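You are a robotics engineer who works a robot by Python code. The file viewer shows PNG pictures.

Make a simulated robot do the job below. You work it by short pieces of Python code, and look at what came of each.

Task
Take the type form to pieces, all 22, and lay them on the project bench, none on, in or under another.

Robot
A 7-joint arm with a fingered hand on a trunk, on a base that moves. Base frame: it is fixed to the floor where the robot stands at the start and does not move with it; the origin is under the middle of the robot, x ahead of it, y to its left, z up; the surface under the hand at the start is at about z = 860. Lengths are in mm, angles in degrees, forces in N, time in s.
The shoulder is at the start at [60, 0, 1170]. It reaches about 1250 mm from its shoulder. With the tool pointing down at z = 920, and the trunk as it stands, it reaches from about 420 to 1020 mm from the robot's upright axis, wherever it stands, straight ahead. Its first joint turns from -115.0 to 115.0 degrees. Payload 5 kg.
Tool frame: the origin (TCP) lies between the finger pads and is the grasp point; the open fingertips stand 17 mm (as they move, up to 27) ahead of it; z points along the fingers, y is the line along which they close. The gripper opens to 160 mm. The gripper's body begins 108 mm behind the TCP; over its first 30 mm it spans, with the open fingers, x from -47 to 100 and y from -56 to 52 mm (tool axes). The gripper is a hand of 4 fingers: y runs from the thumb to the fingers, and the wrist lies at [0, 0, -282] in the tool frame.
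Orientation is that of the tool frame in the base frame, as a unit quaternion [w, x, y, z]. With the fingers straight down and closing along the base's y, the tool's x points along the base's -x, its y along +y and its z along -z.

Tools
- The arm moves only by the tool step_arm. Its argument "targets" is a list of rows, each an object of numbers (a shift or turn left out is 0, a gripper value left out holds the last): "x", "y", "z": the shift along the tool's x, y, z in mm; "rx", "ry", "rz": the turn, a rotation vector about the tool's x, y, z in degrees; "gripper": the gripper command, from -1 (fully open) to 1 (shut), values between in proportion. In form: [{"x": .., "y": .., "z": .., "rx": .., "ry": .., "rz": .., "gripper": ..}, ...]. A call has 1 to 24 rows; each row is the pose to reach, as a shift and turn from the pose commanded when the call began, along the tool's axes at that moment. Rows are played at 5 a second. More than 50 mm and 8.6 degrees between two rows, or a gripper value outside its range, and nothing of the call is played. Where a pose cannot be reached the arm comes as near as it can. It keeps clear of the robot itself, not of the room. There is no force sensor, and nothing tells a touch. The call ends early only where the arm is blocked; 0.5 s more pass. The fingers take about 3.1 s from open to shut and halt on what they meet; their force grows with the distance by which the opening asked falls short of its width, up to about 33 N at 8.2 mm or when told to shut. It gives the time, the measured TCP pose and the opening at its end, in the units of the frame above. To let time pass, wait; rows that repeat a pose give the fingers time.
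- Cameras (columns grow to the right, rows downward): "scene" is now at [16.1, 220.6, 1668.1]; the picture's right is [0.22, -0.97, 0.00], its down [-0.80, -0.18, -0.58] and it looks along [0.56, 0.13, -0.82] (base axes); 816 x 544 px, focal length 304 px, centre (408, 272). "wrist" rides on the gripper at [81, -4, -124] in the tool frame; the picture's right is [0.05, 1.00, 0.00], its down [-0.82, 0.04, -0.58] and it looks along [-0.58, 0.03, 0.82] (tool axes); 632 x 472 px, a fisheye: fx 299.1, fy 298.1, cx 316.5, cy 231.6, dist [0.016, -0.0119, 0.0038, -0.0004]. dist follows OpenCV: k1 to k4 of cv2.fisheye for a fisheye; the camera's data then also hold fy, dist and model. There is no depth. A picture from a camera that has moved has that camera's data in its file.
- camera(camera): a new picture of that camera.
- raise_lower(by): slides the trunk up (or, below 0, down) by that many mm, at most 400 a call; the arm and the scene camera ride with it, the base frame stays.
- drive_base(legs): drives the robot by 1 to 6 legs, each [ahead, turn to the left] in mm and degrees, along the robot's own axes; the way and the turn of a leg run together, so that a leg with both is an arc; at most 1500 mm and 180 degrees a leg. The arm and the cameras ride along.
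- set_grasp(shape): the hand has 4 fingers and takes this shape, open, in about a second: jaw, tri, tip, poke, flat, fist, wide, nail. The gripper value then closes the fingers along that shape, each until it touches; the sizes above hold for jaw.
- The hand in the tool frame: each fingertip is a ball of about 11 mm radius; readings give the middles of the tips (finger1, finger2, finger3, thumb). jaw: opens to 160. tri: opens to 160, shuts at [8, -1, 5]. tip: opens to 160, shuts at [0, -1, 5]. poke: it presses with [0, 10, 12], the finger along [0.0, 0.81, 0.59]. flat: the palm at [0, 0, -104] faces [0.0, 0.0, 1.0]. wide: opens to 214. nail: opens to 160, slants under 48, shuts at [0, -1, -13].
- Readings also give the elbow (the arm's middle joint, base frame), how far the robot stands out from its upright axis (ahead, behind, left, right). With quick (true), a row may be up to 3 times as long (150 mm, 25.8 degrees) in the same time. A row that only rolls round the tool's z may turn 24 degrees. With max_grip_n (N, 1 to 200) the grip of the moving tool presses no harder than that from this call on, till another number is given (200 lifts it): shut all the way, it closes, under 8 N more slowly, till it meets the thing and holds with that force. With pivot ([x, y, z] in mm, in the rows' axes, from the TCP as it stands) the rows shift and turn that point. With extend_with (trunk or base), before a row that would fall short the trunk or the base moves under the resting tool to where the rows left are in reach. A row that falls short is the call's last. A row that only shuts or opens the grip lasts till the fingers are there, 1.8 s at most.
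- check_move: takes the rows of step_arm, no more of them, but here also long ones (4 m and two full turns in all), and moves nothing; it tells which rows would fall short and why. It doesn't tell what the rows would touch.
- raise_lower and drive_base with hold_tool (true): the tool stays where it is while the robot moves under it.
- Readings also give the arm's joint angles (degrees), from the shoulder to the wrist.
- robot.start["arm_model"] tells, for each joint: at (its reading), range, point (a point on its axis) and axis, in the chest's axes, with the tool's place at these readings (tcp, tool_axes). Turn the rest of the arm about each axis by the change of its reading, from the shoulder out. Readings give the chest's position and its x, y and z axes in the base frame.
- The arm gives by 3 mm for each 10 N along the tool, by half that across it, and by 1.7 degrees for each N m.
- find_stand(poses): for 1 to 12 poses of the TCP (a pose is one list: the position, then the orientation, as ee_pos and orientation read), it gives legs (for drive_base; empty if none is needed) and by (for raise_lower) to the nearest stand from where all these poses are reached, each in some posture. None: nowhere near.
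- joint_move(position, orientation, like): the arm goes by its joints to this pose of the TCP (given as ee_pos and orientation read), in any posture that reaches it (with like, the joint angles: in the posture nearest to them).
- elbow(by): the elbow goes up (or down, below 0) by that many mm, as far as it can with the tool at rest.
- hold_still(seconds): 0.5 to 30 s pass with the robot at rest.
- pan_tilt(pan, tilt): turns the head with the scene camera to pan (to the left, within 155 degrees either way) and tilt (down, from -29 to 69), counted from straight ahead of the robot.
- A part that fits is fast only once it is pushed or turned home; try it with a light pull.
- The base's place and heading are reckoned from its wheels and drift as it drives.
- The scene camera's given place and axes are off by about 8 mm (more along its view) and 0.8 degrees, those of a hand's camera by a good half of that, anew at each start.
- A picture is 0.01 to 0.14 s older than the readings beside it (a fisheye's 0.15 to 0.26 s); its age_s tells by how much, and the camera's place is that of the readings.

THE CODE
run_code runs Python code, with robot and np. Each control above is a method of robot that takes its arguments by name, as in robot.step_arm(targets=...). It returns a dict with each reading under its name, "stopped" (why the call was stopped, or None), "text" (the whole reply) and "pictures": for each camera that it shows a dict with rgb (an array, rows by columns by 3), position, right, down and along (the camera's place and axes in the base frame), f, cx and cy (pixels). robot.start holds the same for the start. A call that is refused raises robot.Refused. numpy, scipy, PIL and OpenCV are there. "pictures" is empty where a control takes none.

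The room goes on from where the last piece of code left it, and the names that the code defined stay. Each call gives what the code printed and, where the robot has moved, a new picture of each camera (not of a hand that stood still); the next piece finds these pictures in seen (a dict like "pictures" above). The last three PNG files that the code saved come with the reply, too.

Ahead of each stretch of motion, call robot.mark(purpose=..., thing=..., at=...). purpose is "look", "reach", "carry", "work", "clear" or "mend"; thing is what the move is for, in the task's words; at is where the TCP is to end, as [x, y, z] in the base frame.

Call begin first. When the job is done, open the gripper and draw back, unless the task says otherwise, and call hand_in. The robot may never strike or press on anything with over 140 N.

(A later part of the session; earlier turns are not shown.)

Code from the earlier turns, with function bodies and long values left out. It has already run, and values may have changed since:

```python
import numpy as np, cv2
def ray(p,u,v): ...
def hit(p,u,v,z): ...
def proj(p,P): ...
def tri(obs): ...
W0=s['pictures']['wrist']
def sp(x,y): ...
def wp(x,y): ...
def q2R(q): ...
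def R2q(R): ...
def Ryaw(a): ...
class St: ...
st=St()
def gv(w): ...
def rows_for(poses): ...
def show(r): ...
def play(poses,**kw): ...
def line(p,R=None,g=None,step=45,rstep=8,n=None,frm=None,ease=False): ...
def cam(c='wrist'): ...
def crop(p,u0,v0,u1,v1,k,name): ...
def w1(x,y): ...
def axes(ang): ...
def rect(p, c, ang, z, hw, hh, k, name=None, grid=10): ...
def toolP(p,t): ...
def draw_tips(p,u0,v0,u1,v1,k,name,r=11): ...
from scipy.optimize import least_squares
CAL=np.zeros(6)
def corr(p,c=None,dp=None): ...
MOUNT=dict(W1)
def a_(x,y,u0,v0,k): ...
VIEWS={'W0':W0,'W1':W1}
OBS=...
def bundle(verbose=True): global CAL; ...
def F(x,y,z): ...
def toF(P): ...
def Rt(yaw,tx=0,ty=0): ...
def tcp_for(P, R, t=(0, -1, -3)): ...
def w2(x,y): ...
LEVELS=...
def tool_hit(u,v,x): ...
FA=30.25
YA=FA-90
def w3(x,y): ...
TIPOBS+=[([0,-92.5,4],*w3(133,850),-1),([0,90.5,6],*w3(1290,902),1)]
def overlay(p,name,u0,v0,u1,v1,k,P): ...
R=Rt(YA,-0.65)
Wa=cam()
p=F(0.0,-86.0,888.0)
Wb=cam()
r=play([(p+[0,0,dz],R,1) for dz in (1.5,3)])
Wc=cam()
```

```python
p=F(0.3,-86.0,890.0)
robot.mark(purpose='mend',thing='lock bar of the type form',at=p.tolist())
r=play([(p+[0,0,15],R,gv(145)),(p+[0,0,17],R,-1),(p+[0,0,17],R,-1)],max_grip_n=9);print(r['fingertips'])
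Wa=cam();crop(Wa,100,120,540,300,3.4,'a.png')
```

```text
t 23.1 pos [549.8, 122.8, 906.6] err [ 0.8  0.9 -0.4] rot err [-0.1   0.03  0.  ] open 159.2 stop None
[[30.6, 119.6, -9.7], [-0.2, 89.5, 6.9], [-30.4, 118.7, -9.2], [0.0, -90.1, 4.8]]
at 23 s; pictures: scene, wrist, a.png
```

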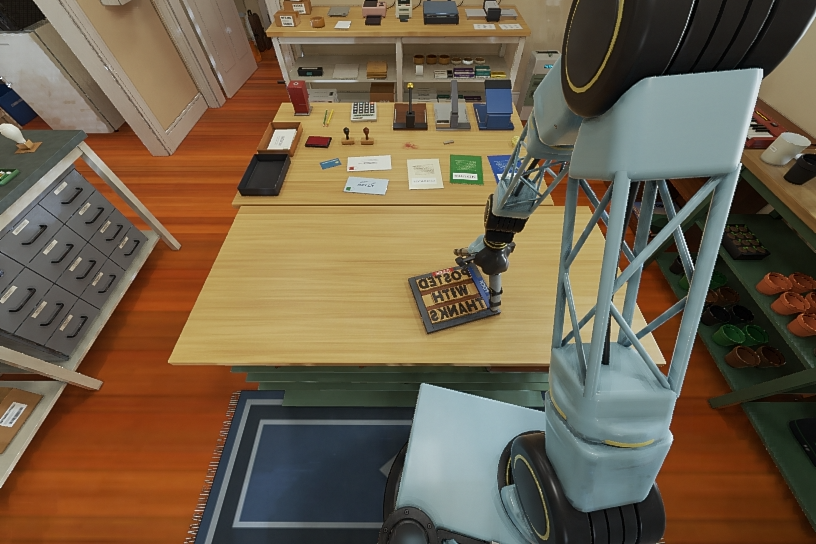

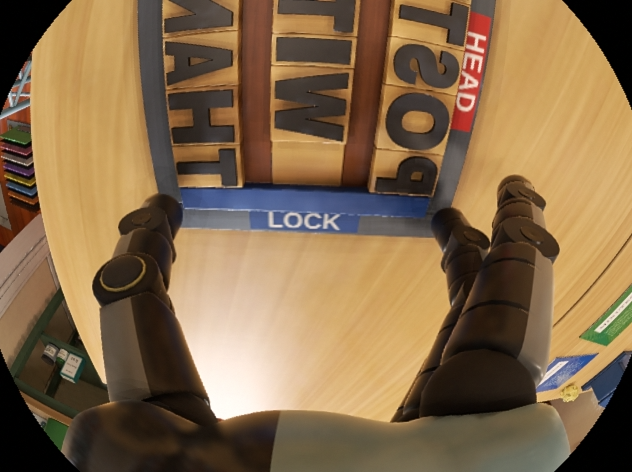

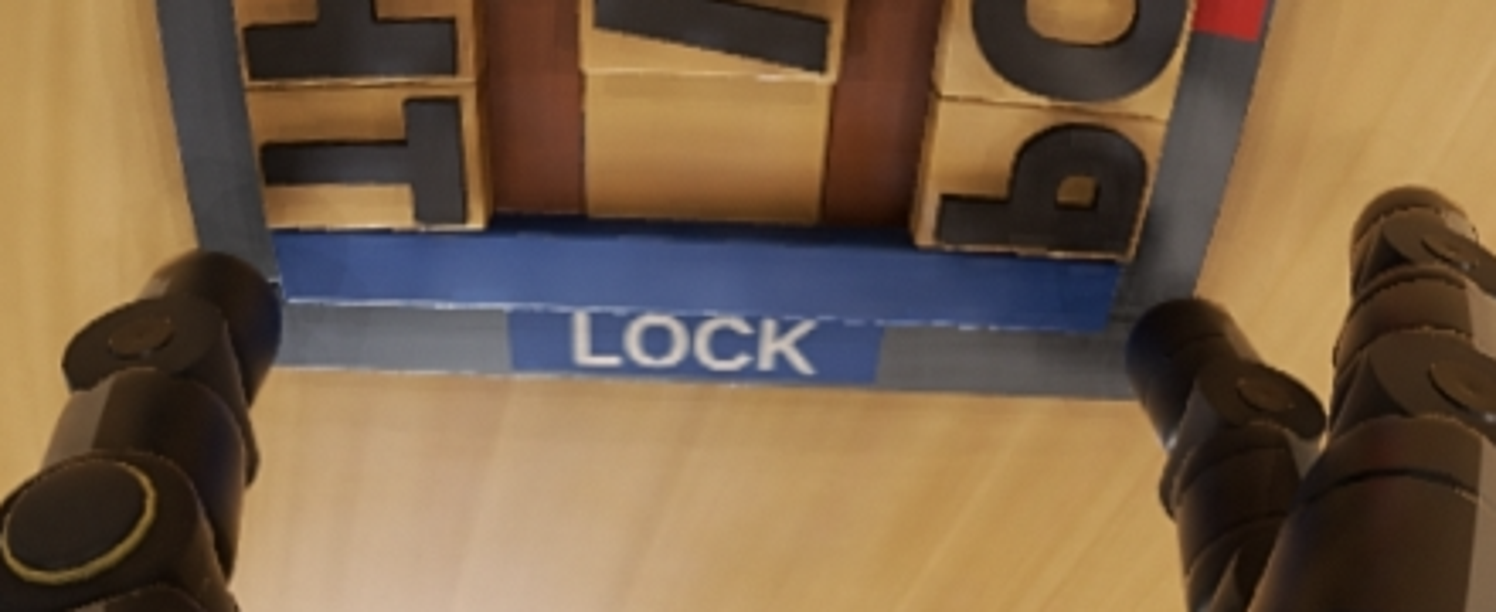

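```python
p=F(0.0,-86.0,889.5)
r=play([(p+[0,0,6],R,-1),(p,R,-1),(p,R,-1),(p,R,gv(138)),(p,R,gv(138)),(p,R,gv(138))],max_grip_n=9);print(r['fingertips'])
Wa=cam();crop(Wa,100,120,540,300,3.4,'a.png')
robot.mark(purpose='work',thing='lock bar of the type form',at=(p+[0,0,30]).tolist())
r=play([(p+[0,0,dz],R,gv(138)) for dz in (2.5,5,8)]);print(r['fingertips'])
Wb=cam();crop(Wb,100,120,540,300,3.4,'b.png')
```

```text
t 25.0 pos [547.8, 121.9, 892.5] err [-0.9  0.2  3. ] rot err [-0.24  0.25  0.  ] open 150.5 stop None
[[30.3, 114.1, -5.6], [-0.4, 84.5, 5.9], [-29.7, 112.9, -6.3], [0.5, -86.9, 5.5]]
t 26.1 pos [548.3, 122.2, 898.6] err [-0.4  0.5  1.1] rot err [-0.2   0.09 -0.1 ] open 151.1 stop None
[[30.0, 95.3, 4.1], [0.0, 81.9, 8.6], [-30.5, 95.2, 4.4], [-0.9, -84.3, 6.4]]
at 26 s; pictures: scene, wrist, a.png, b.png
```

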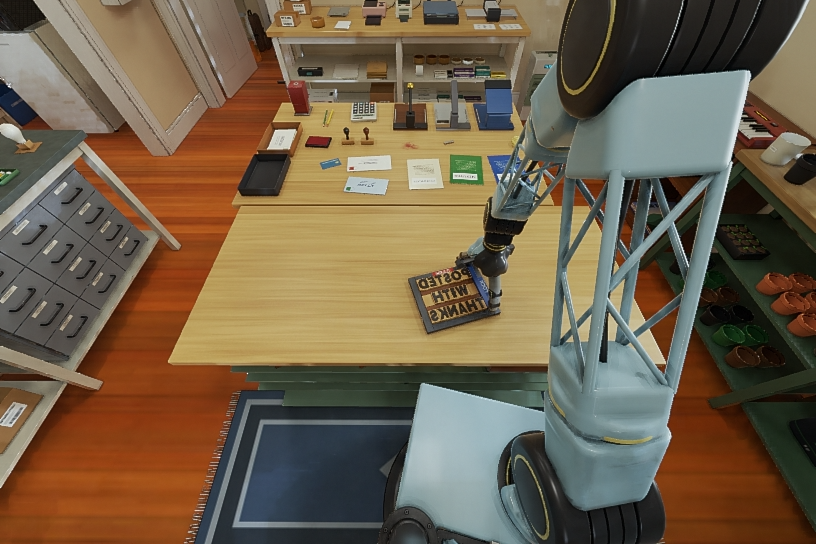

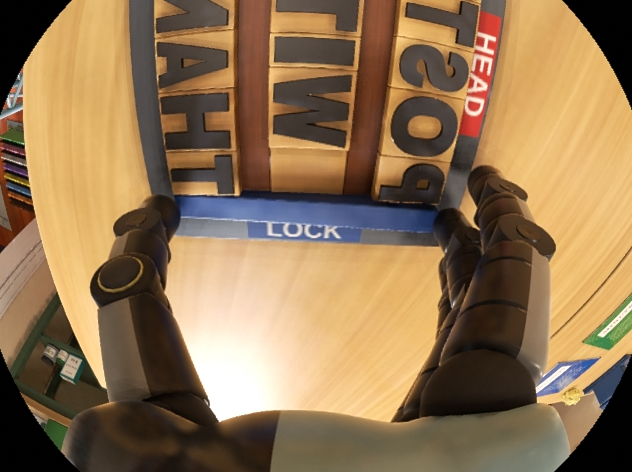

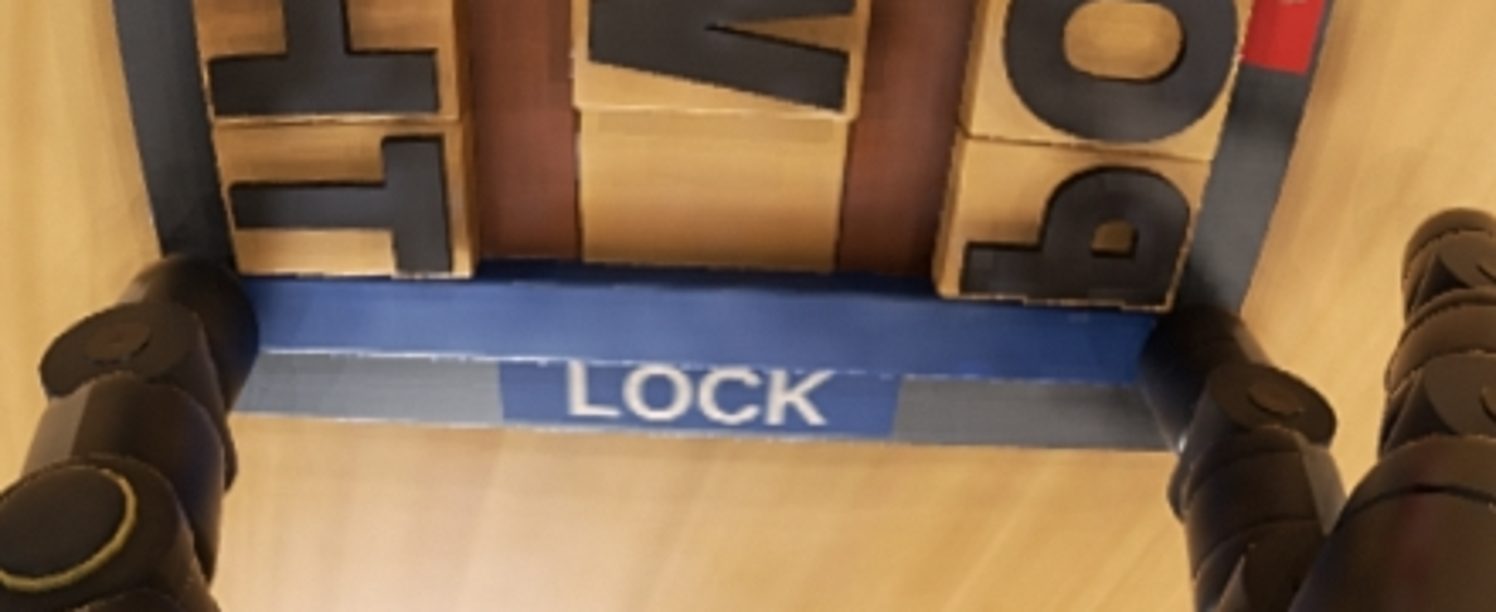

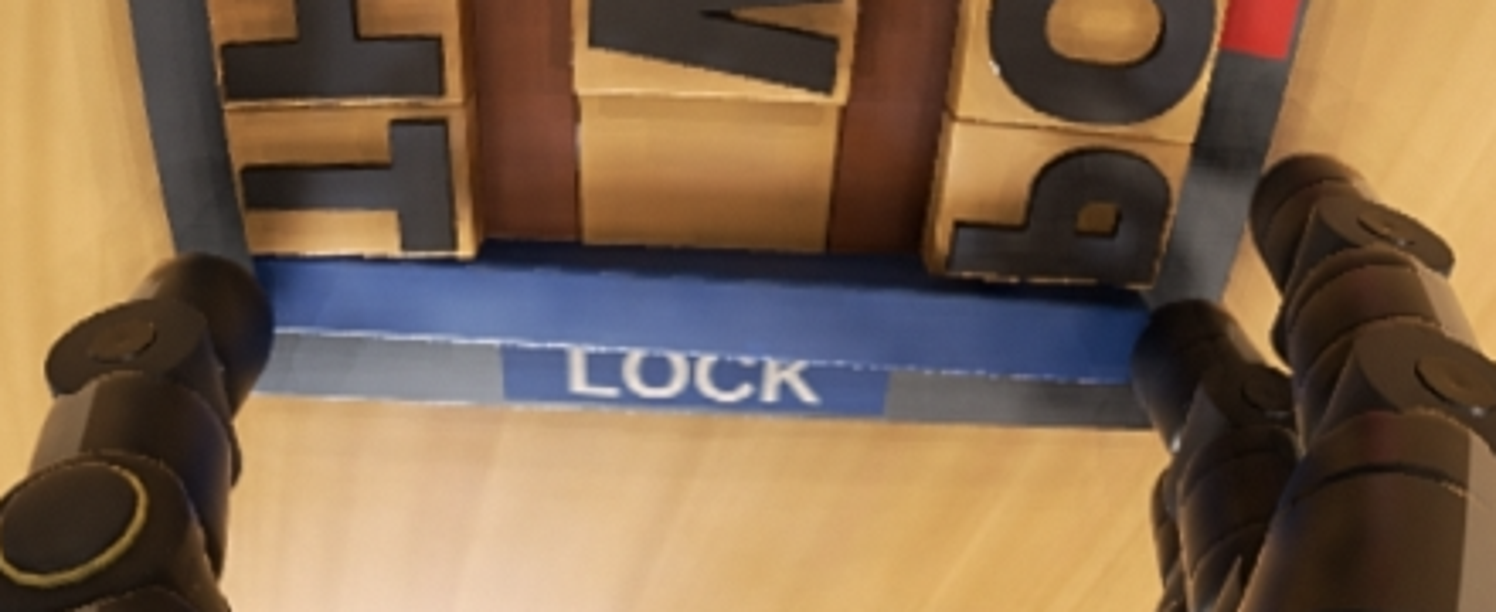

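```python
Rn=Rt(FA,-8)
pn=tcp_for(F(0,-84.2,897),Rn,(0,-1,-1))
robot.mark(purpose='mend',thing='lock bar of the type form',at=tcp_for(F(0,-84.2,877),Rn,(0,-1,-1)).tolist())
a=[(p+[0,0,3],R,gv(156)),(p+[0,0,10],R,gv(156)),(p+[0,0,24],Rt(YA+4,-1),gv(140))]
b=line(pn+[0,0,14],Rn,gv(24),frm=a[-1],rstep=8.2)
b=[(q,Rr,gv(24)) for q,Rr,g in b]
r=play(a+b+[(pn+[0,0,7],Rn,gv(24)),(pn,Rn,gv(24))]);print(r['fingertips'])
Wa=cam();crop(Wa,200,120,440,300,6,'a.png')
def vheight(p,top,bot,z):
    T=hit(p,*top,z);d=ray(p,*bot);t=((T-p['position'])[:2]@d[:2])/(d[:2]@d[:2]);return T[2]-(p['position']+t*d)[2]
print(vheight(corr(W0),wp(1005,787),wp(1022,757),877.9),vheight(corr(W0),wp(540,135),wp(572,123),877.9))
```

```text
t 29.8 pos [546.8, 124.5, 896.0] err [-0.4  0.3 -0.1] rot err [ 0.19  0.03 -0.04] open 26.0 stop None
[[29.9, 124.7, -14.0], [0.1, 20.9, -12.4], [-29.5, 122.7, -14.5], [0.2, -26.8, -13.8]]
14.853857799273442 14.057052052994436
at 30 s; pictures: scene, wrist, a.png
```

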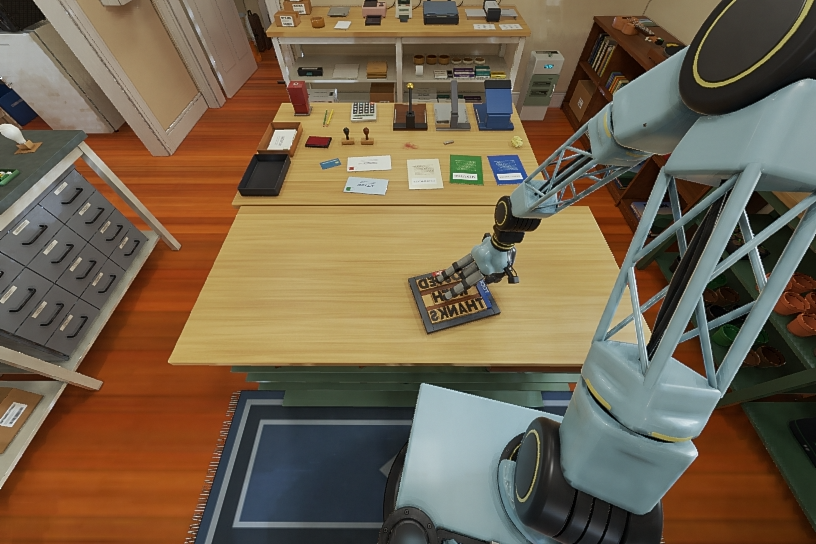

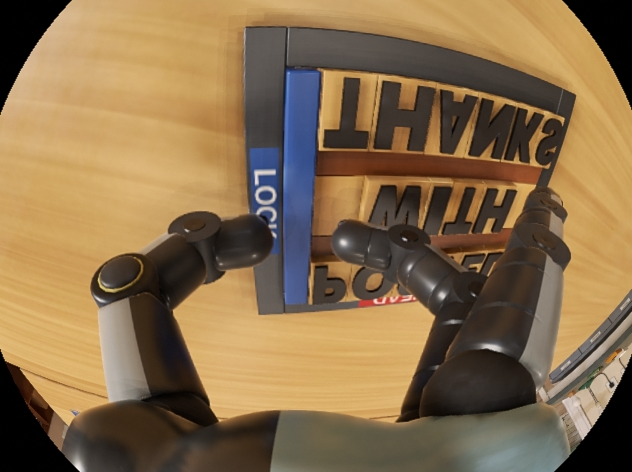

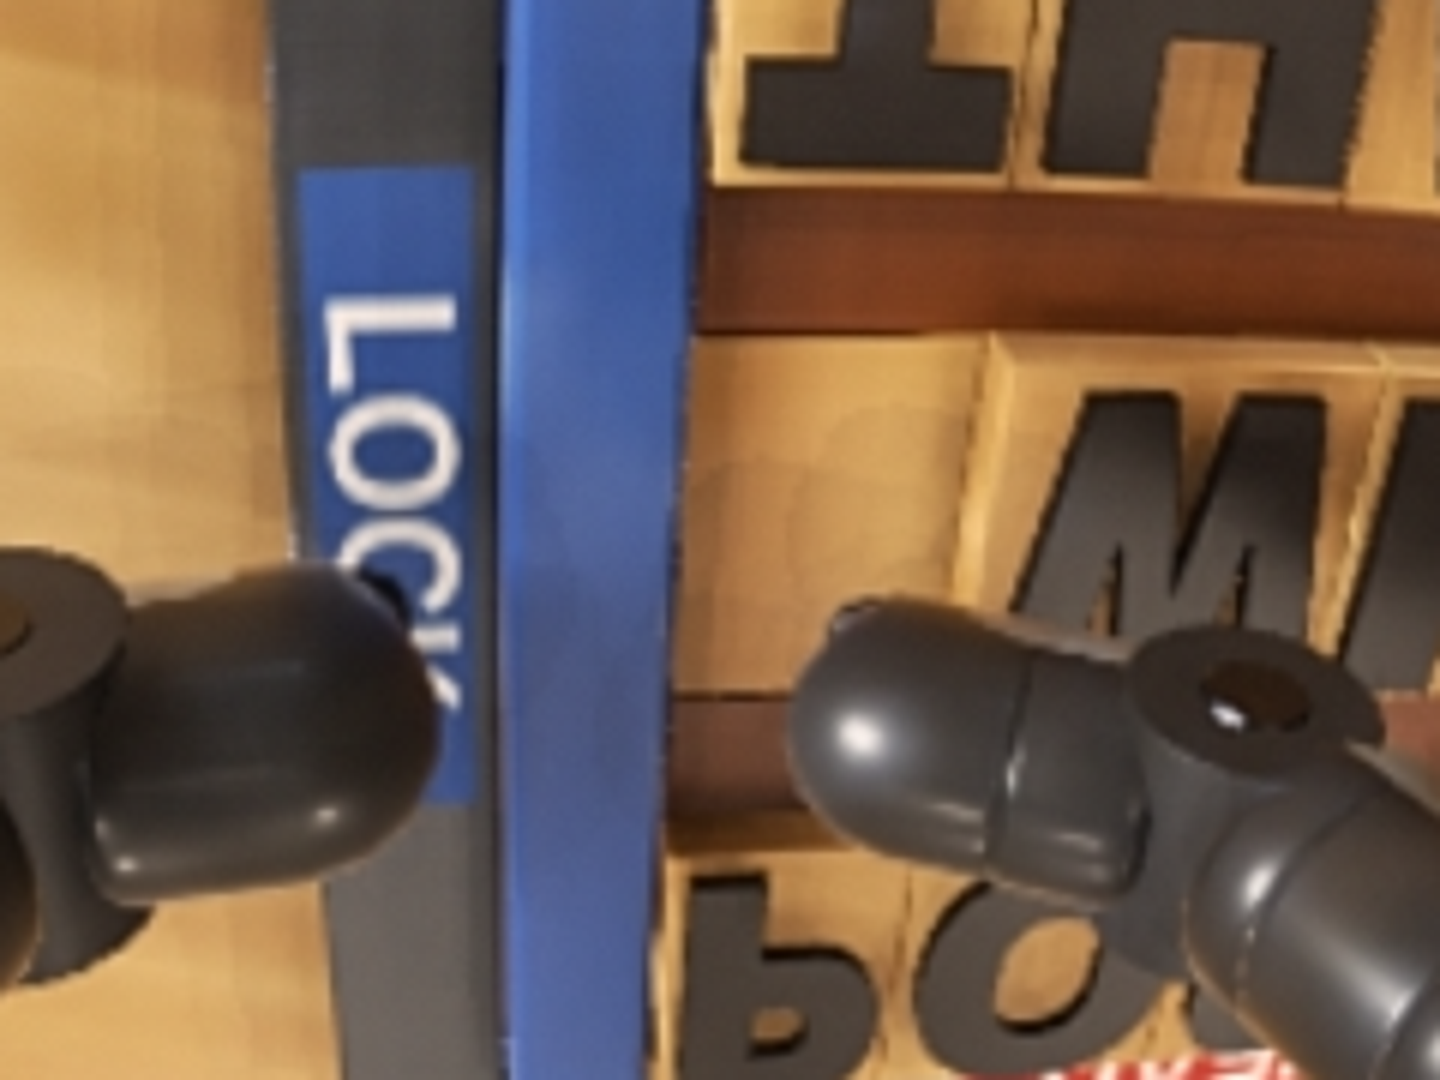

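```python
ZFIX={'ch_nl':874.9,'ch_fr':874.9,'lab1':874.9,'L1':882.2,'L3':882.2}
def bundle(verbose=True):
    global CAL
    names=sorted(set(o[0] for o in OBS));vn=list(VIEWS)
    names=[n for n in names if sum(o[0]==n for o in OBS)>1]
    X0=[tri([(corr(VIEWS[o[1]]),o[2],o[3]) for o in OBS if o[0]==n])[0] for n in names]
    def unpack(x): return x[:6],x[6],x[7:7+6*len(vn)].reshape(-1,6),x[7+6*len(vn):].reshape(-1,3)
    def f(x):
        c,fat,dv,X=unpack(x);r=[c[:3]/3.,c[3:]/.3,[fat/1.],(dv[:,:3]/.6).ravel(),(dv[:,3:]/.1).ravel()]
        m=corr(MOUNT,c)
        for t,u,v,sg in TIPOBS: r.append((proj(m,np.array(t)-[0,sg*fat,0])-[u,v])/2.)
        cs={n:corr(VIEWS[n],c+dv[i]) for i,n in enumerate(vn)}
        for n,vw,u,v in OBS:
            if n in names: r.append((proj(cs[vw],X[names.index(n)])-[u,v])/.6)
        for L in LEVELS:
            z=np.array([X[names.index(n),2] for n in L if n in names])
            if len(z): r.append((z-z.mean())/.3)
        for n,z in ZFIX.items(): r.append([(X[names.index(n),2]-z)/.6])
        return np.concatenate([np.ravel(a) for a in r])
    x0=np.concatenate([CAL,[0],np.zeros(6*len(vn)),np.ravel(X0)])
    sol=least_squares(f,x0,loss='soft_l1',f_scale=2)
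    c,fat,dv,X=unpack(sol.x);CAL=c.copy()
    cov=np.linalg.inv(sol.jac.T@sol.jac);sd=np.sqrt(np.diag(cov))
    if verbose:
        print('CAL',c.round(2),'sd',sd[:6].round(2),'fat',round(fat,2),'rms',np.sqrt(np.mean(sol.fun**2)).round(2));print(dv.round(2))
        for i,n in enumerate(names): print(n,toF(X[i]).round(1),end='; ')
    return dict(zip(names,X)),dv
W5=Wa
PTS,dv=bundle()
c5=corr(W5)
print()
for nm,uv,z in [('lab1',(298,171),875),('lab2',(473,165),875),('bar out',(503,600),882.2),('bar in',(676,600),882.2),('q3',(695,336),877.8),('q4',(673,692),877.8),('Wsh',(985,560),883)]:
    print(nm,toF(hit(c5,*a_(*uv,200,120,6),z)).round(1))
for t in ([0,23,-13],[0,-25,-14.5]): print(toF(toolP(W5,t)).round(1))
draw_tips(c5,200,120,440,300,6,'a.png')
```

```text
CAL [ 4.2  -1.23 -4.24  0.39  0.34  0.12] sd [0.54 0.57 0.83 0.17 0.13 0.14] fat 0.39 rms 0.84
[[ 0.37 -0.33 -0.09  0.07  0.05  0.05]
 [ 0.6  -0.39  0.6   0.05  0.03 -0.01]
 [-0.88 -0.38 -0.08  0.01 -0.05  0.02]
 [ 0.45  0.37  0.03 -0.05  0.06 -0.  ]]
D1 [ 37.4  91.6 883.7]; D2 [ 76.7  93.2 883.7]; Hf1 [-72.  -48.8 885.7]; Hf2 [-72.3 -20.8 885.6]; L1 [-74.1 -92.5 882.5]; L3 [ 76.6 -92.4 882.4]; L4 [ 75.9 -77.7 882.8]; P1 [ 37.8 -76.9 883.4]; Pf1 [ 40.  -74.4 885.5]; Pf2 [ 39.7 -66.8 885.6]; S1 [-75.   92.8 883.6]; S2 [-35.3  94.2 883.6]; T1 [-74.7 -76.9 883.4]; T2 [-35.2 -76.6 883.8]; Tf1 [-72.2 -67.3 885.6]; Tf2 [-72.2 -60.2 885.7]; Tf3 [-37.6 -74.5 885.6]; Tf4 [-37.4 -52.5 885.7]; Wf1 [-16.2 -40.6 885.4]; ch_fl [ 96.3 112.3 874.9]; ch_fr [  95.8 -112.8  875. ]; ch_nl [-94.4 112.4 875. ]; ch_nr [ -94.7 -112.2  875.1]; j_fl [ 94.9  92.9 875.2]; j_fr [ 95.9 -92.8 875.1]; j_nl [-94.2  93.2 875.2]; j_nr [-94.2 -92.6 875.1]; lab1 [ -33.7 -110.1  875. ]; lab2 [-33.4 -95.7 875.1]; lab3 [ 36.4 -96.2 875.1]; q1 [-19.2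  92.6 878.3]; q2 [ 21.   92.9 878.4]; q3 [-18.6 -76.1 878.4]; q4 [ 21.  -76.  878.3]; 
lab1 [ -35.6 -110.9  875. ]
lab2 [-35.7 -96.  875. ]
bar out [  4.1 -93.9 882.2]
bar in [  4.8 -77.7 882.2]
q3 [-20.3 -76.5 877.8]
q4 [ 18.6 -76.8 877.8]
Wsh [  0.9 -48.2 883. ]
[-3.000e-01 -6.170e+01  9.121e+02]
[-3.000e-01 -1.094e+02  9.068e+02]
at 30 s; pictures: a.png
```

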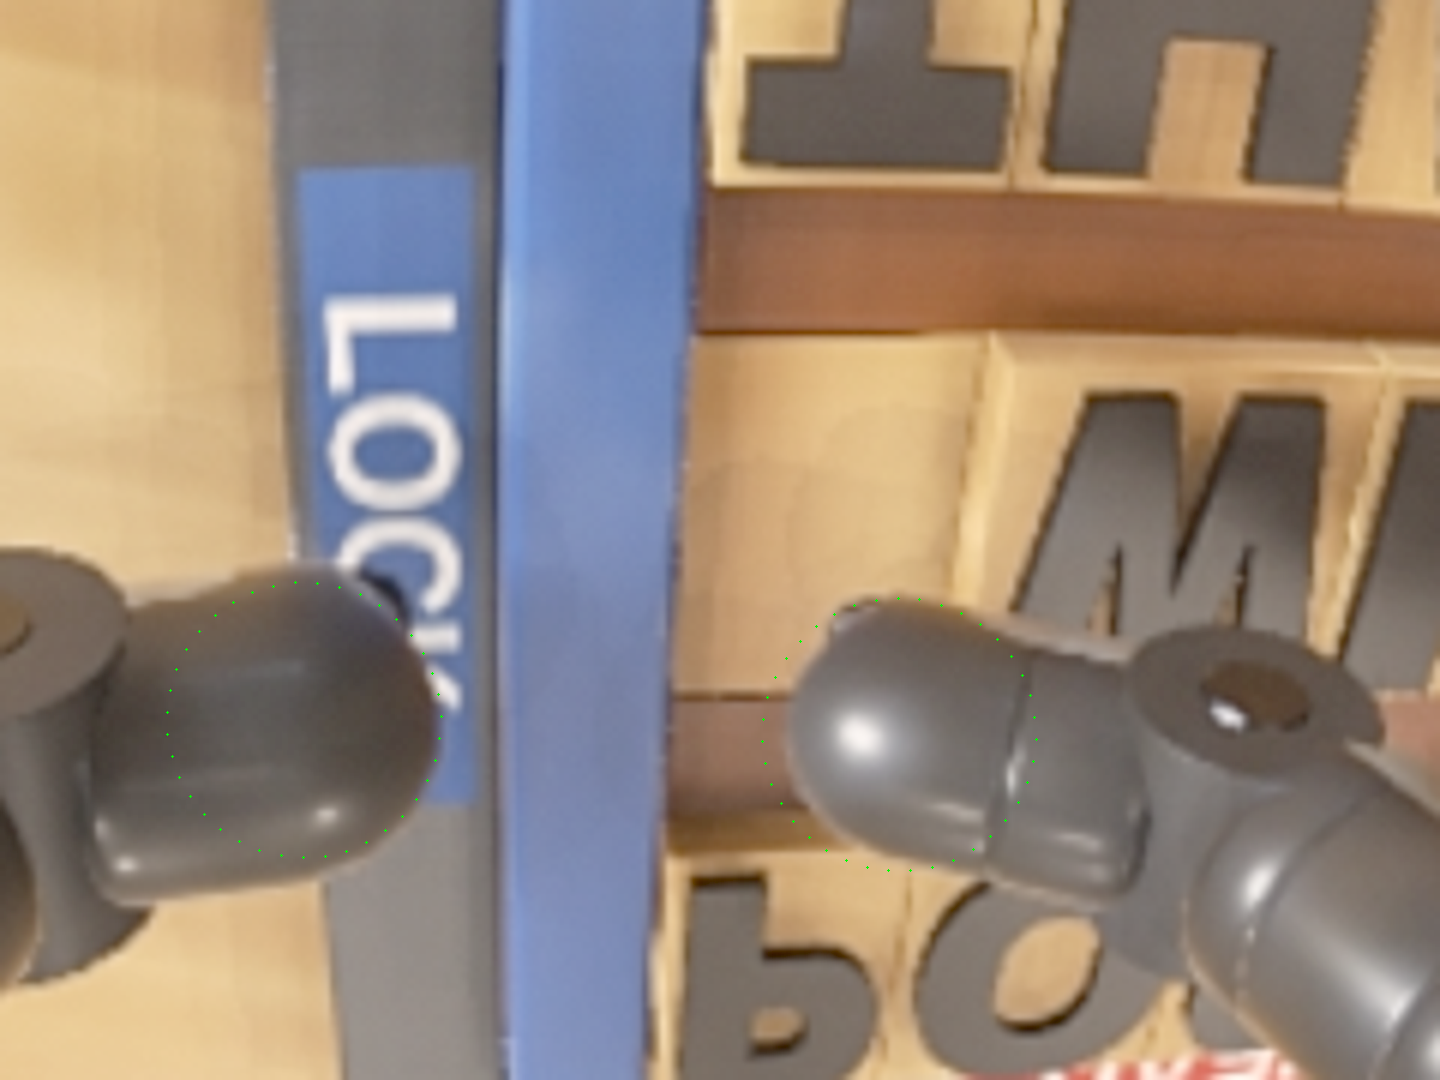

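```python
Rn=Rt(FA,-6.5)
p=st.p+F(0.5,-1,0)-F(0,0,0);p[2]=874.0
r=play([(p+[0,0,8],Rn,gv(24)),(p+[0,0,2],Rn,gv(24)),(p,Rn,gv(24))],max_grip_n=8);print(r['fingertips'])
Wa=cam();crop(Wa,200,150,440,300,6,'a.png')
r=play([(p,Rn,1)]);print(r['fingertips'])
Wb=cam();crop(Wb,200,150,440,300,6,'b.png')
```

```text
t 30.9 pos [548.9, 122.9, 876.3] err [ 0.7 -0.7  2.3] rot err [ 0.08 -0.18 -0.18] open 24.5 stop None
[[30.6, 122.4, -13.5], [-0.6, 22.6, -11.7], [-29.6, 125.3, -15.1], [-0.5, -24.0, -15.0]]
t 32.4 pos [548.3, 124.7, 874.6] err [0.1 1.1 0.6] rot err [ 0.19 -0.16 -0.08] open 12.0 stop None
[[29.6, 117.7, -8.2], [0.4, 14.4, -12.1], [-30.8, 118.0, -8.5], [0.5, -18.2, -15.4]]
at 32 s; pictures: scene, wrist, a.png, b.png
```

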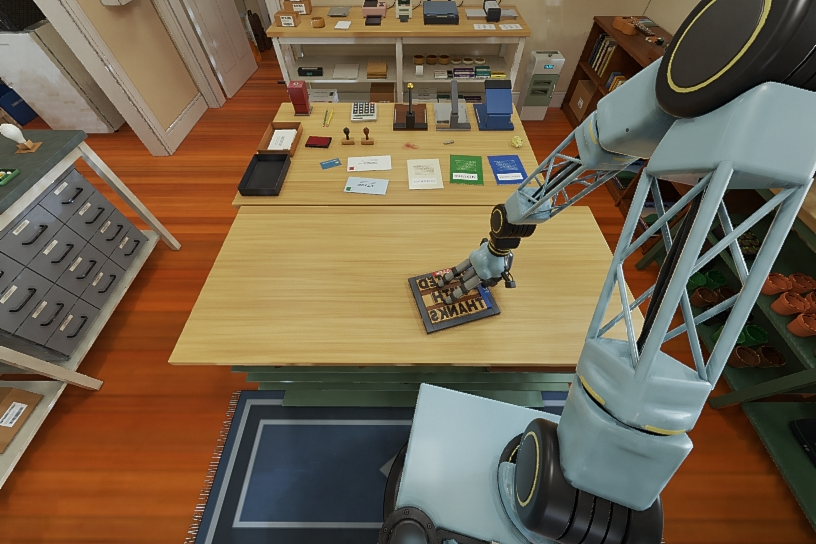

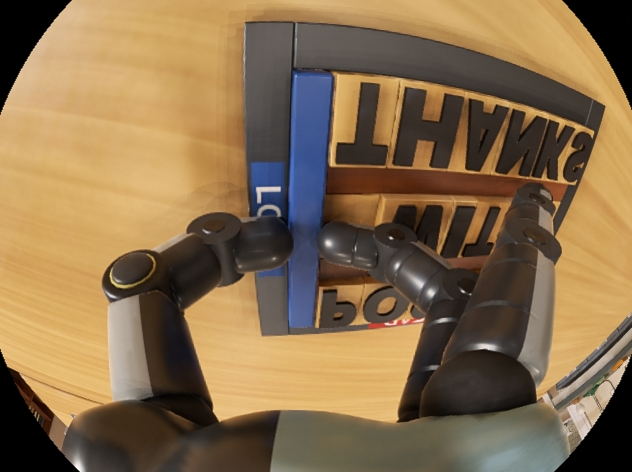

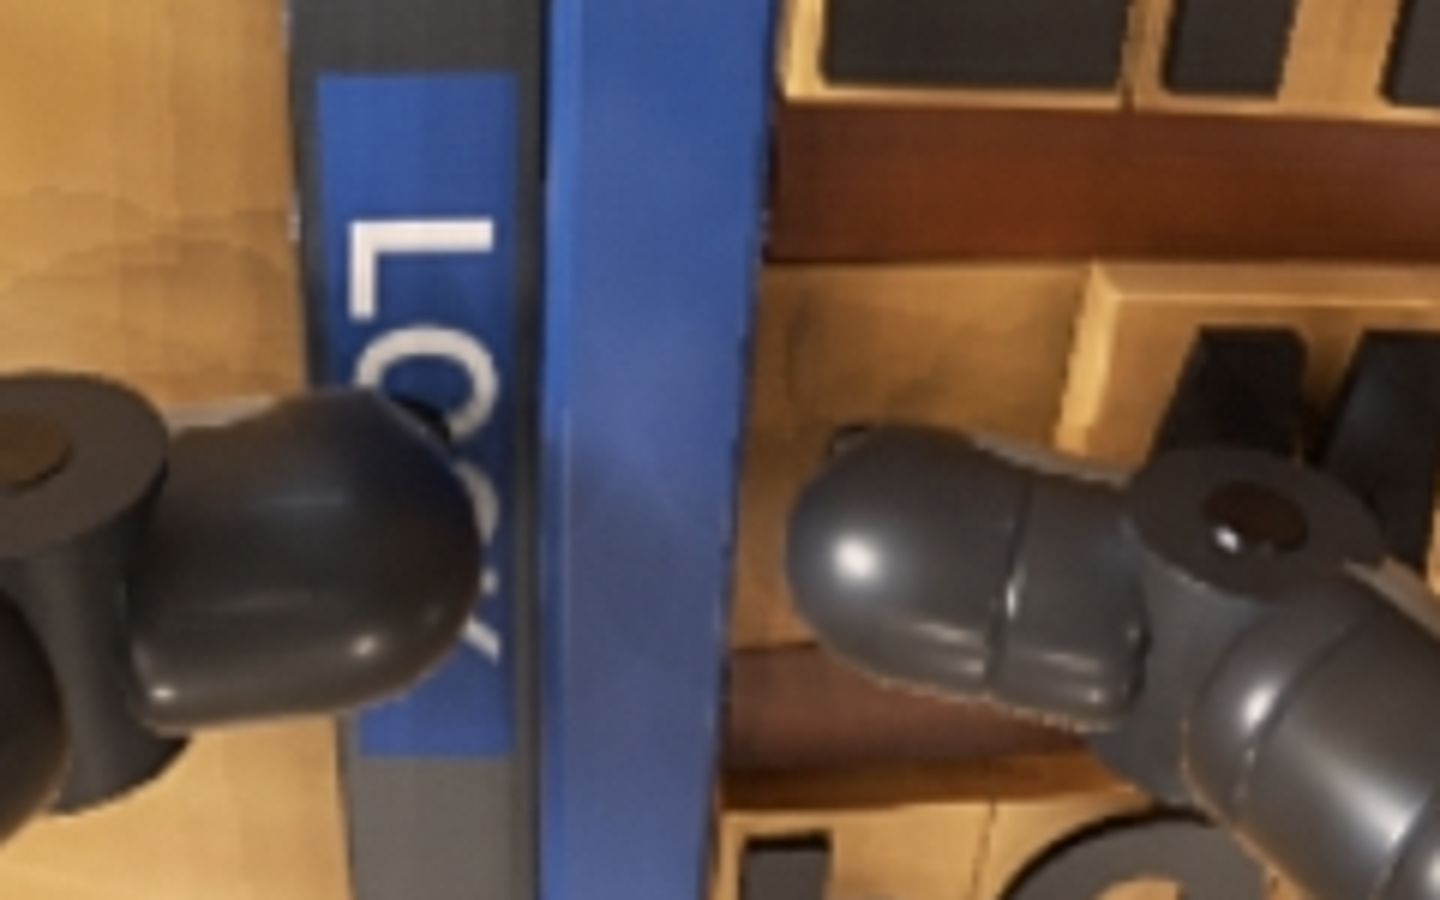

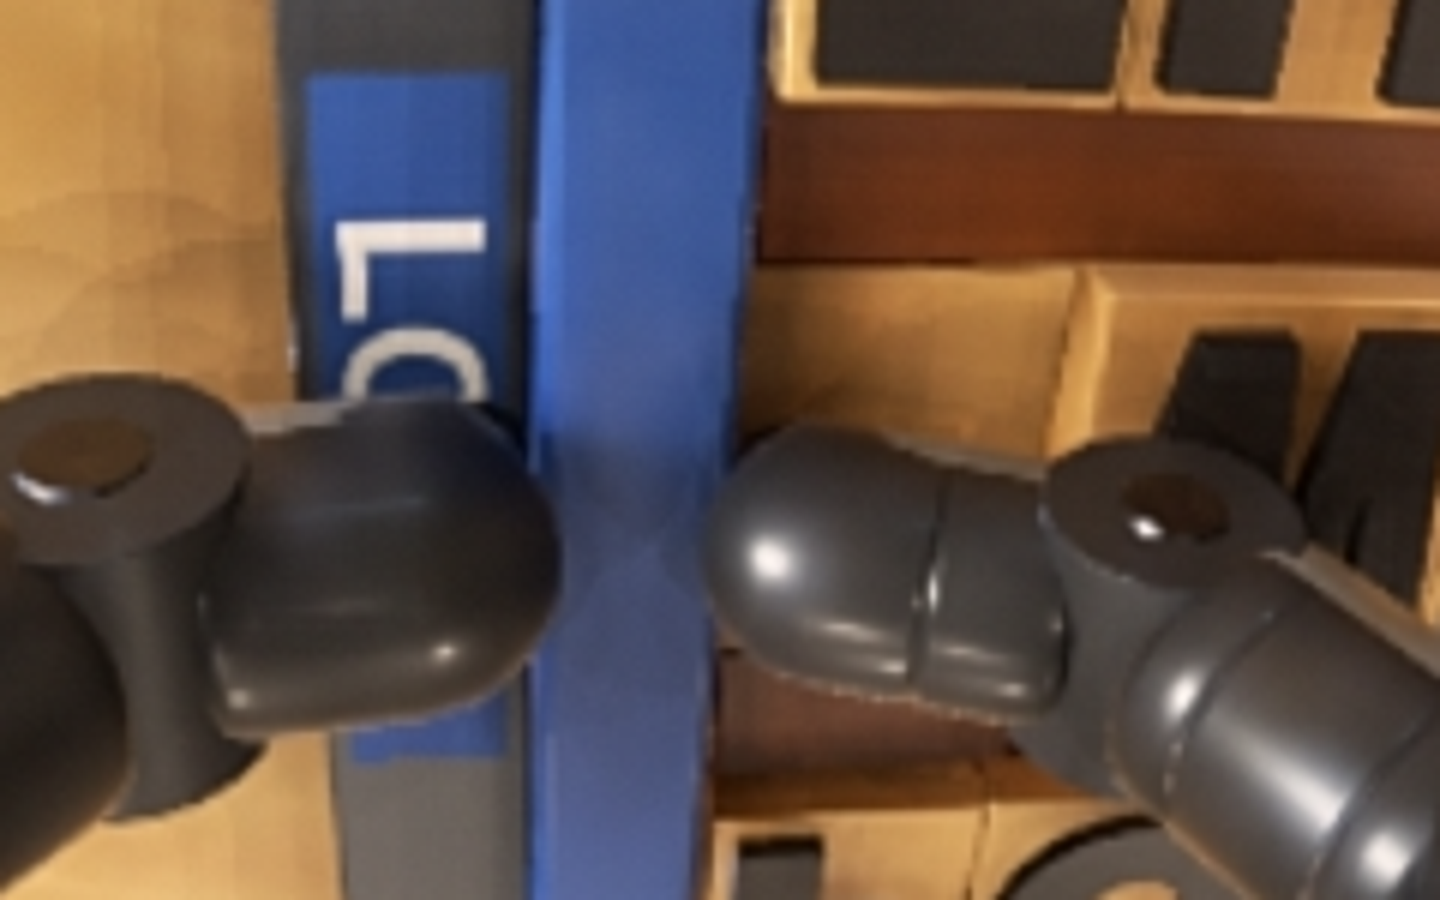

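```python
robot.mark(purpose='work',thing='lock bar of the type form',at=(p+[0,0,30]).tolist())
r=play([(p+[0,0,dz],Rn,1) for dz in (4,10,18)]);print(r['fingertips'])
Wb=cam();crop(Wb,200,30,440,350,4,'b.png')
```

```text
t 33.5 pos [548.5, 123.6, 892.8] err [ 0.3 -0.   0.8] rot err [ 0.3  -0.13 -0.08] open 8.2 stop None
[[30.5, 100.2, 1.9], [0.5, 14.4, -12.1], [-30.1, 100.3, 2.0], [0.3, -17.7, -13.4]]
at 34 s; pictures: scene, wrist, b.png
```

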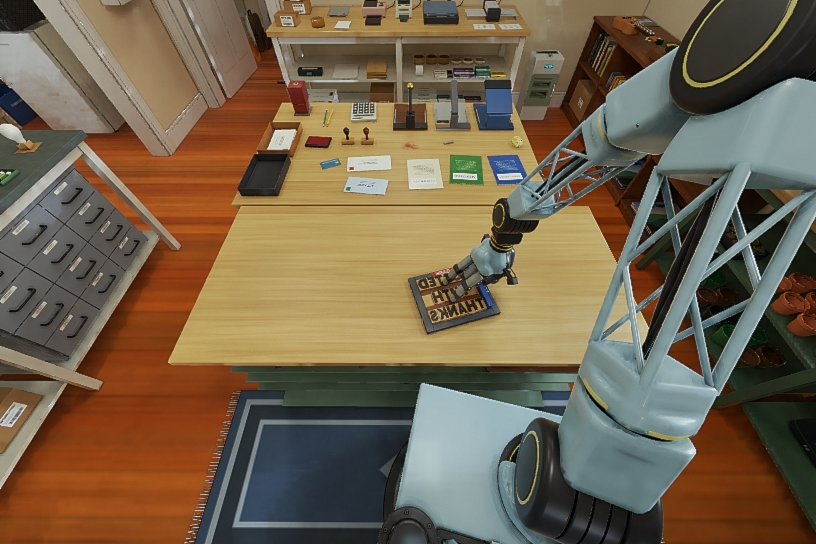

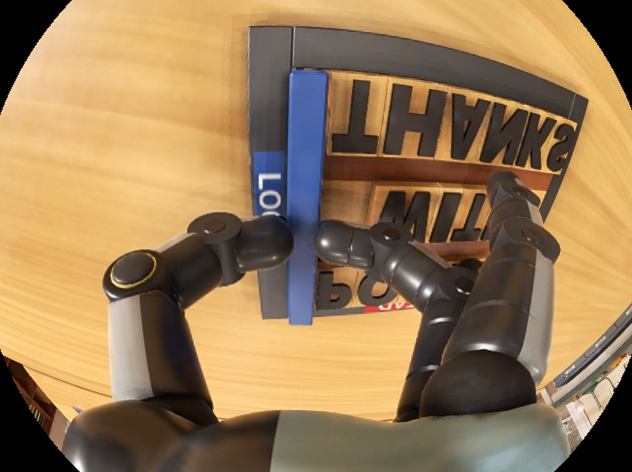

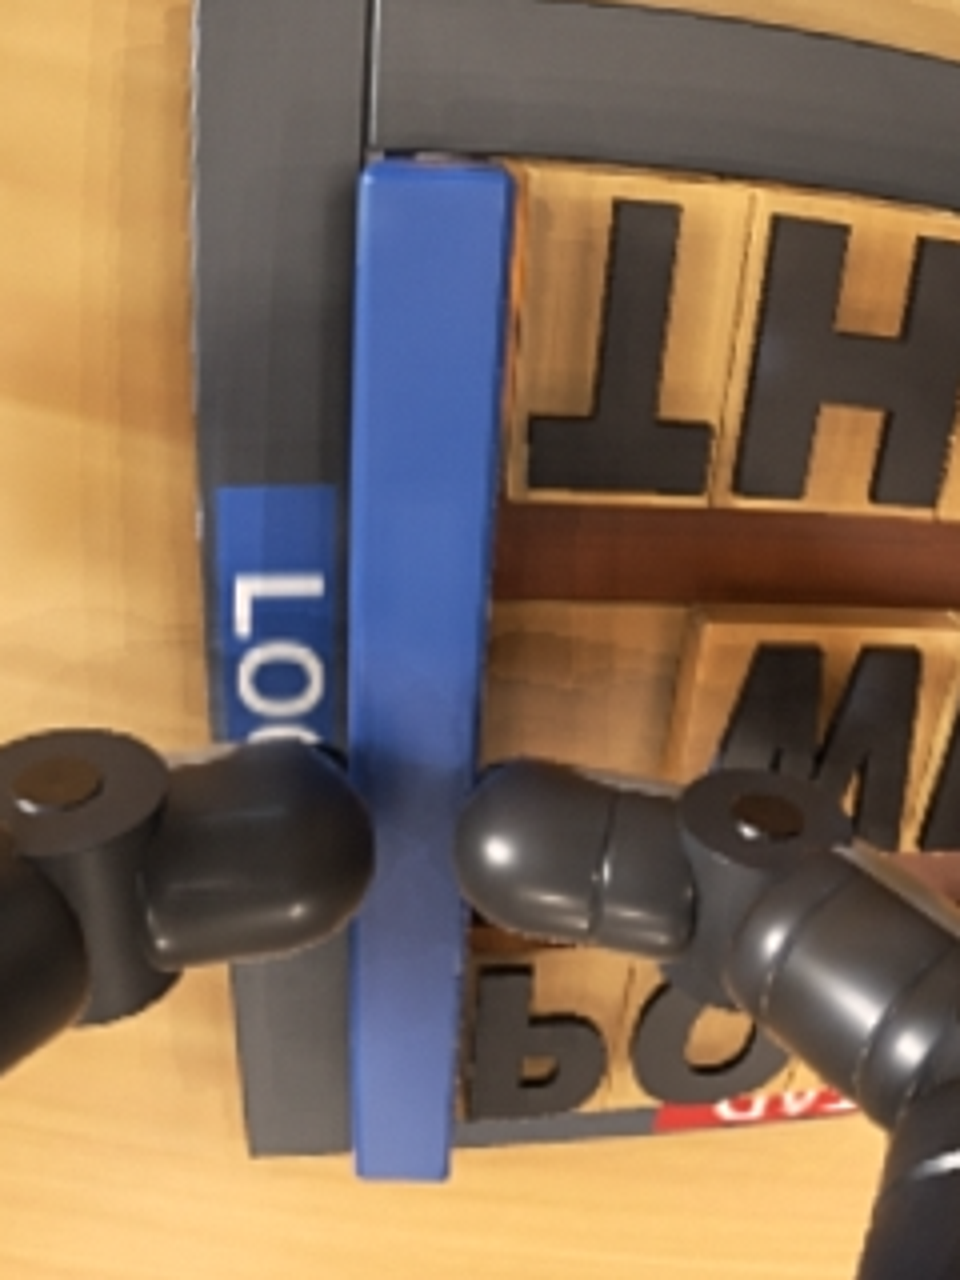

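```python
BA=12.65
def B(u,v,z):
    X,Y=axes(BA);return u*X+v*Y+[0,0,z]
def toB(P):
    X,Y=axes(BA);P=np.asarray(P);return np.stack([P@X,P@Y,P[...,2]],-1)
print(toB(st.p))
Rp=Rt(BA,-6.5);q=B(560,-200,873.5)
robot.mark(purpose='carry',thing='lock bar of the type form',at=q.tolist())
a=[(p+[0,0,28],Rn,1),(p+[0,0,38]+0.03*(q-p),Rn,1)]
r=play(a+line(p+[0,0,42]+0.3*(q-p),Rt(FA-5,-6.5),frm=a[-1],step=28))
W6=cam();print(r['fingertips'])
crop(W6,300,20,632,350,4,'a.png')
```

```text
[5.61951916e+02 5.78238544e-01 8.92000000e+02]
t 34.9 pos [561.8, 65.0, 916.7] err [1.  0.2 0.9] rot err [ 0.04  0.2  -0.01] open 8.1 stop None
[[29.7, 96.1, 4.1], [0.5, 14.4, -12.1], [-29.9, 94.8, 3.3], [0.3, -17.7, -13.4]]
at 35 s; pictures: scene, wrist, a.png
```

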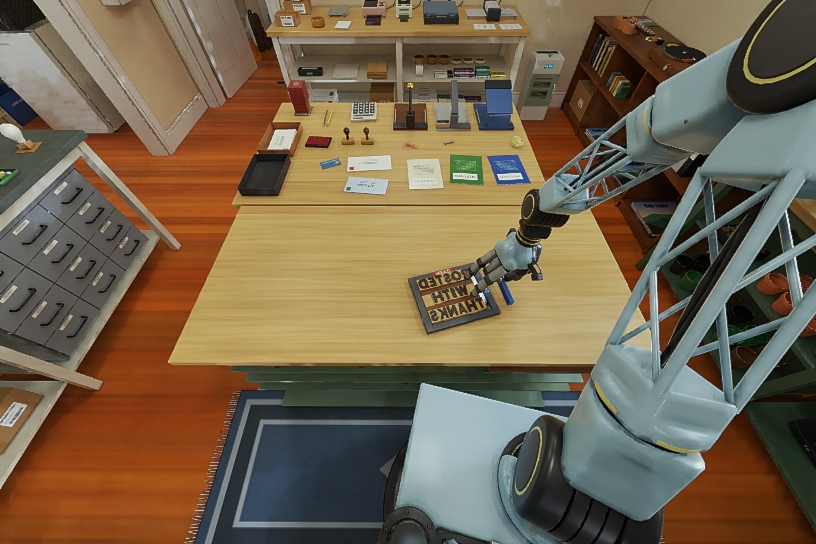

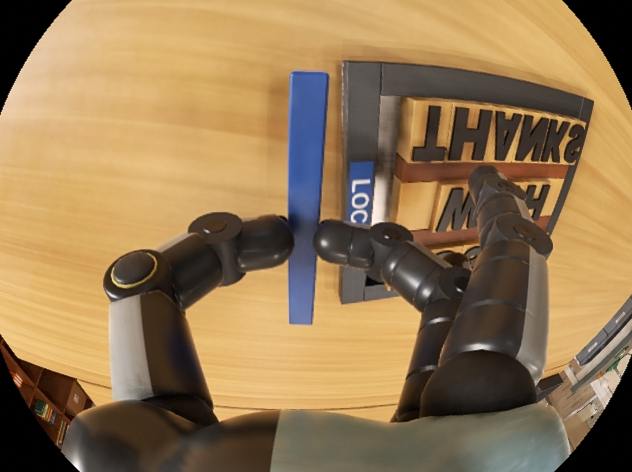

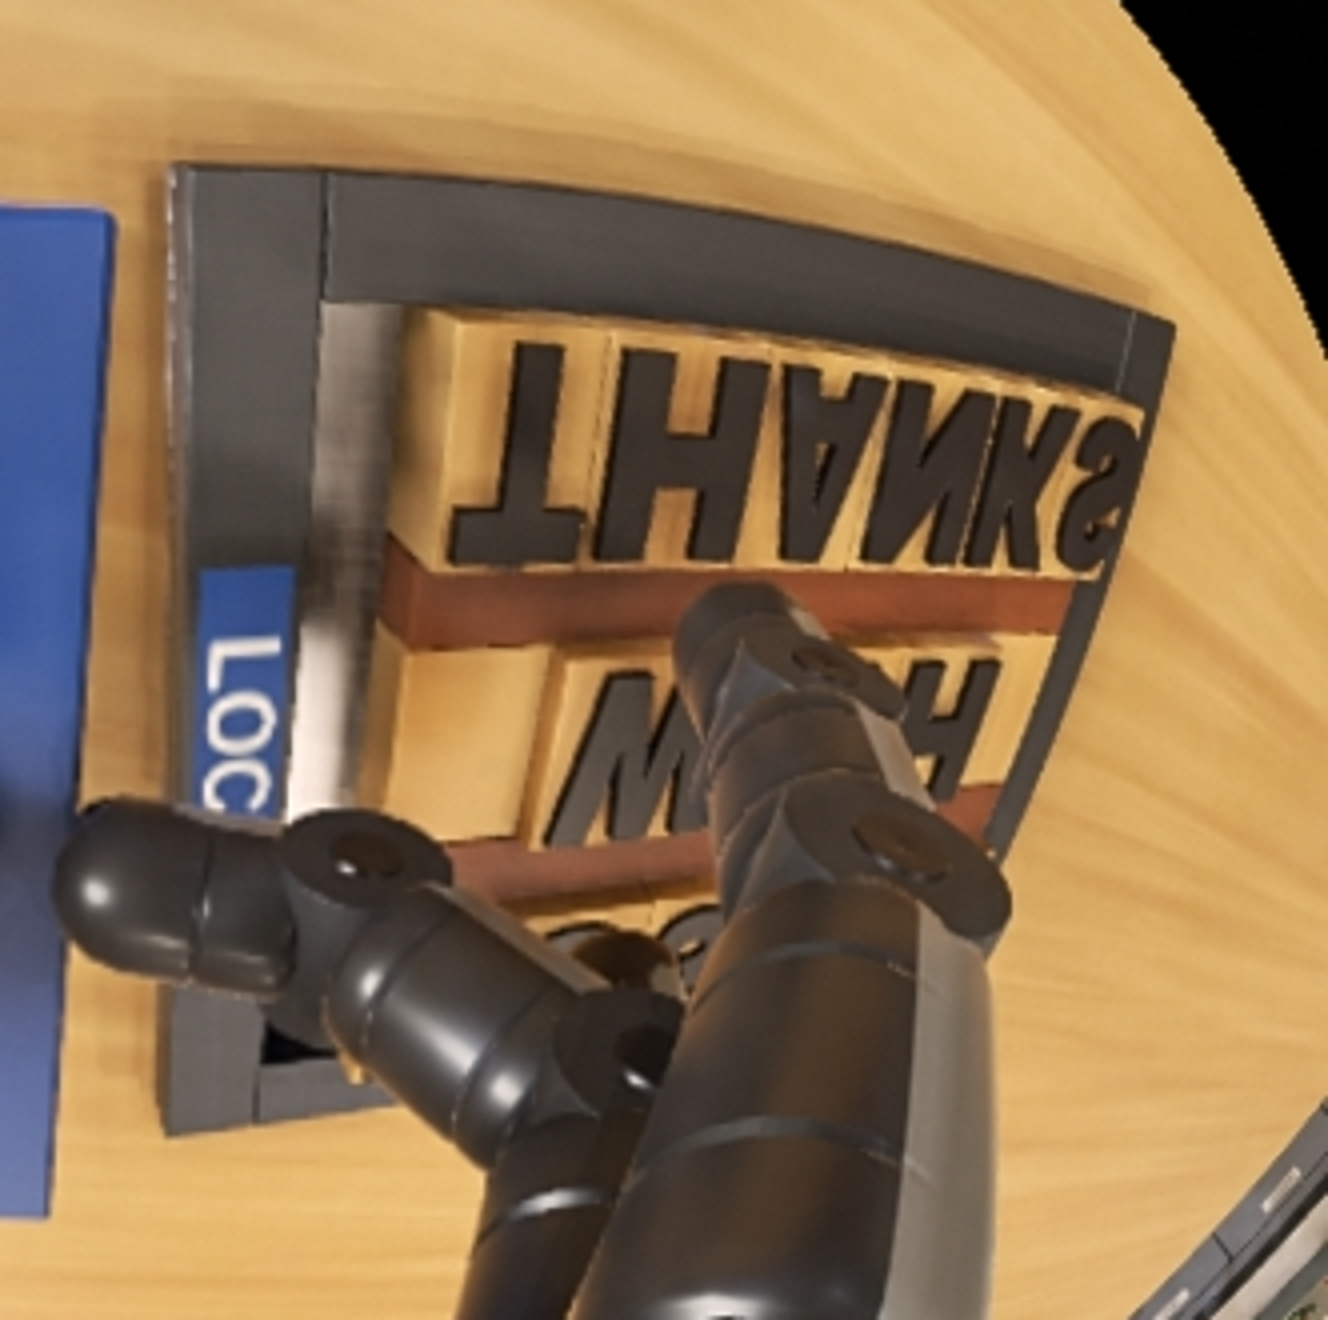

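```python
c6=corr(W6)
def w6(x,y): return a_(x,y,300,20,4)
print('T side',vheight(c6,w6(460,320),w6(403,310),883.4),'quad',vheight(c6,w6(410,652),w6(378,620),878.2),'reglet',vheight(c6,w6(420,572),w6(386,535),878.2),'chase',vheight(c6,w6(192,168),w6(170,166),875))
q=B(560,-200,871.5)
a=line(q+[0,0,22],Rp,step=38)
r=play(a+[(q+[0,0,8],Rp,1),(q+[0,0,2],Rp,1),(q,Rp,1)])
Wa=cam();crop(Wa,200,30,440,350,4,'a.png');print(r['fingertips'])
```

```text
T side 19.393873631948736 quad 13.844379326949365 reglet 16.137963796517624 chase 14.3993734989848
t 36.7 pos [589.5, -72.1, 875.0] err [-0.7  0.4  3.5] rot err [-0.15 -0.04  0.  ] open 9.5 stop None
[[29.7, 96.1, 4.1], [0.3, 14.4, -12.2], [-29.9, 94.8, 3.3], [-0.2, -17.2, -14.6]]
at 37 s; pictures: scene, wrist, a.png
```

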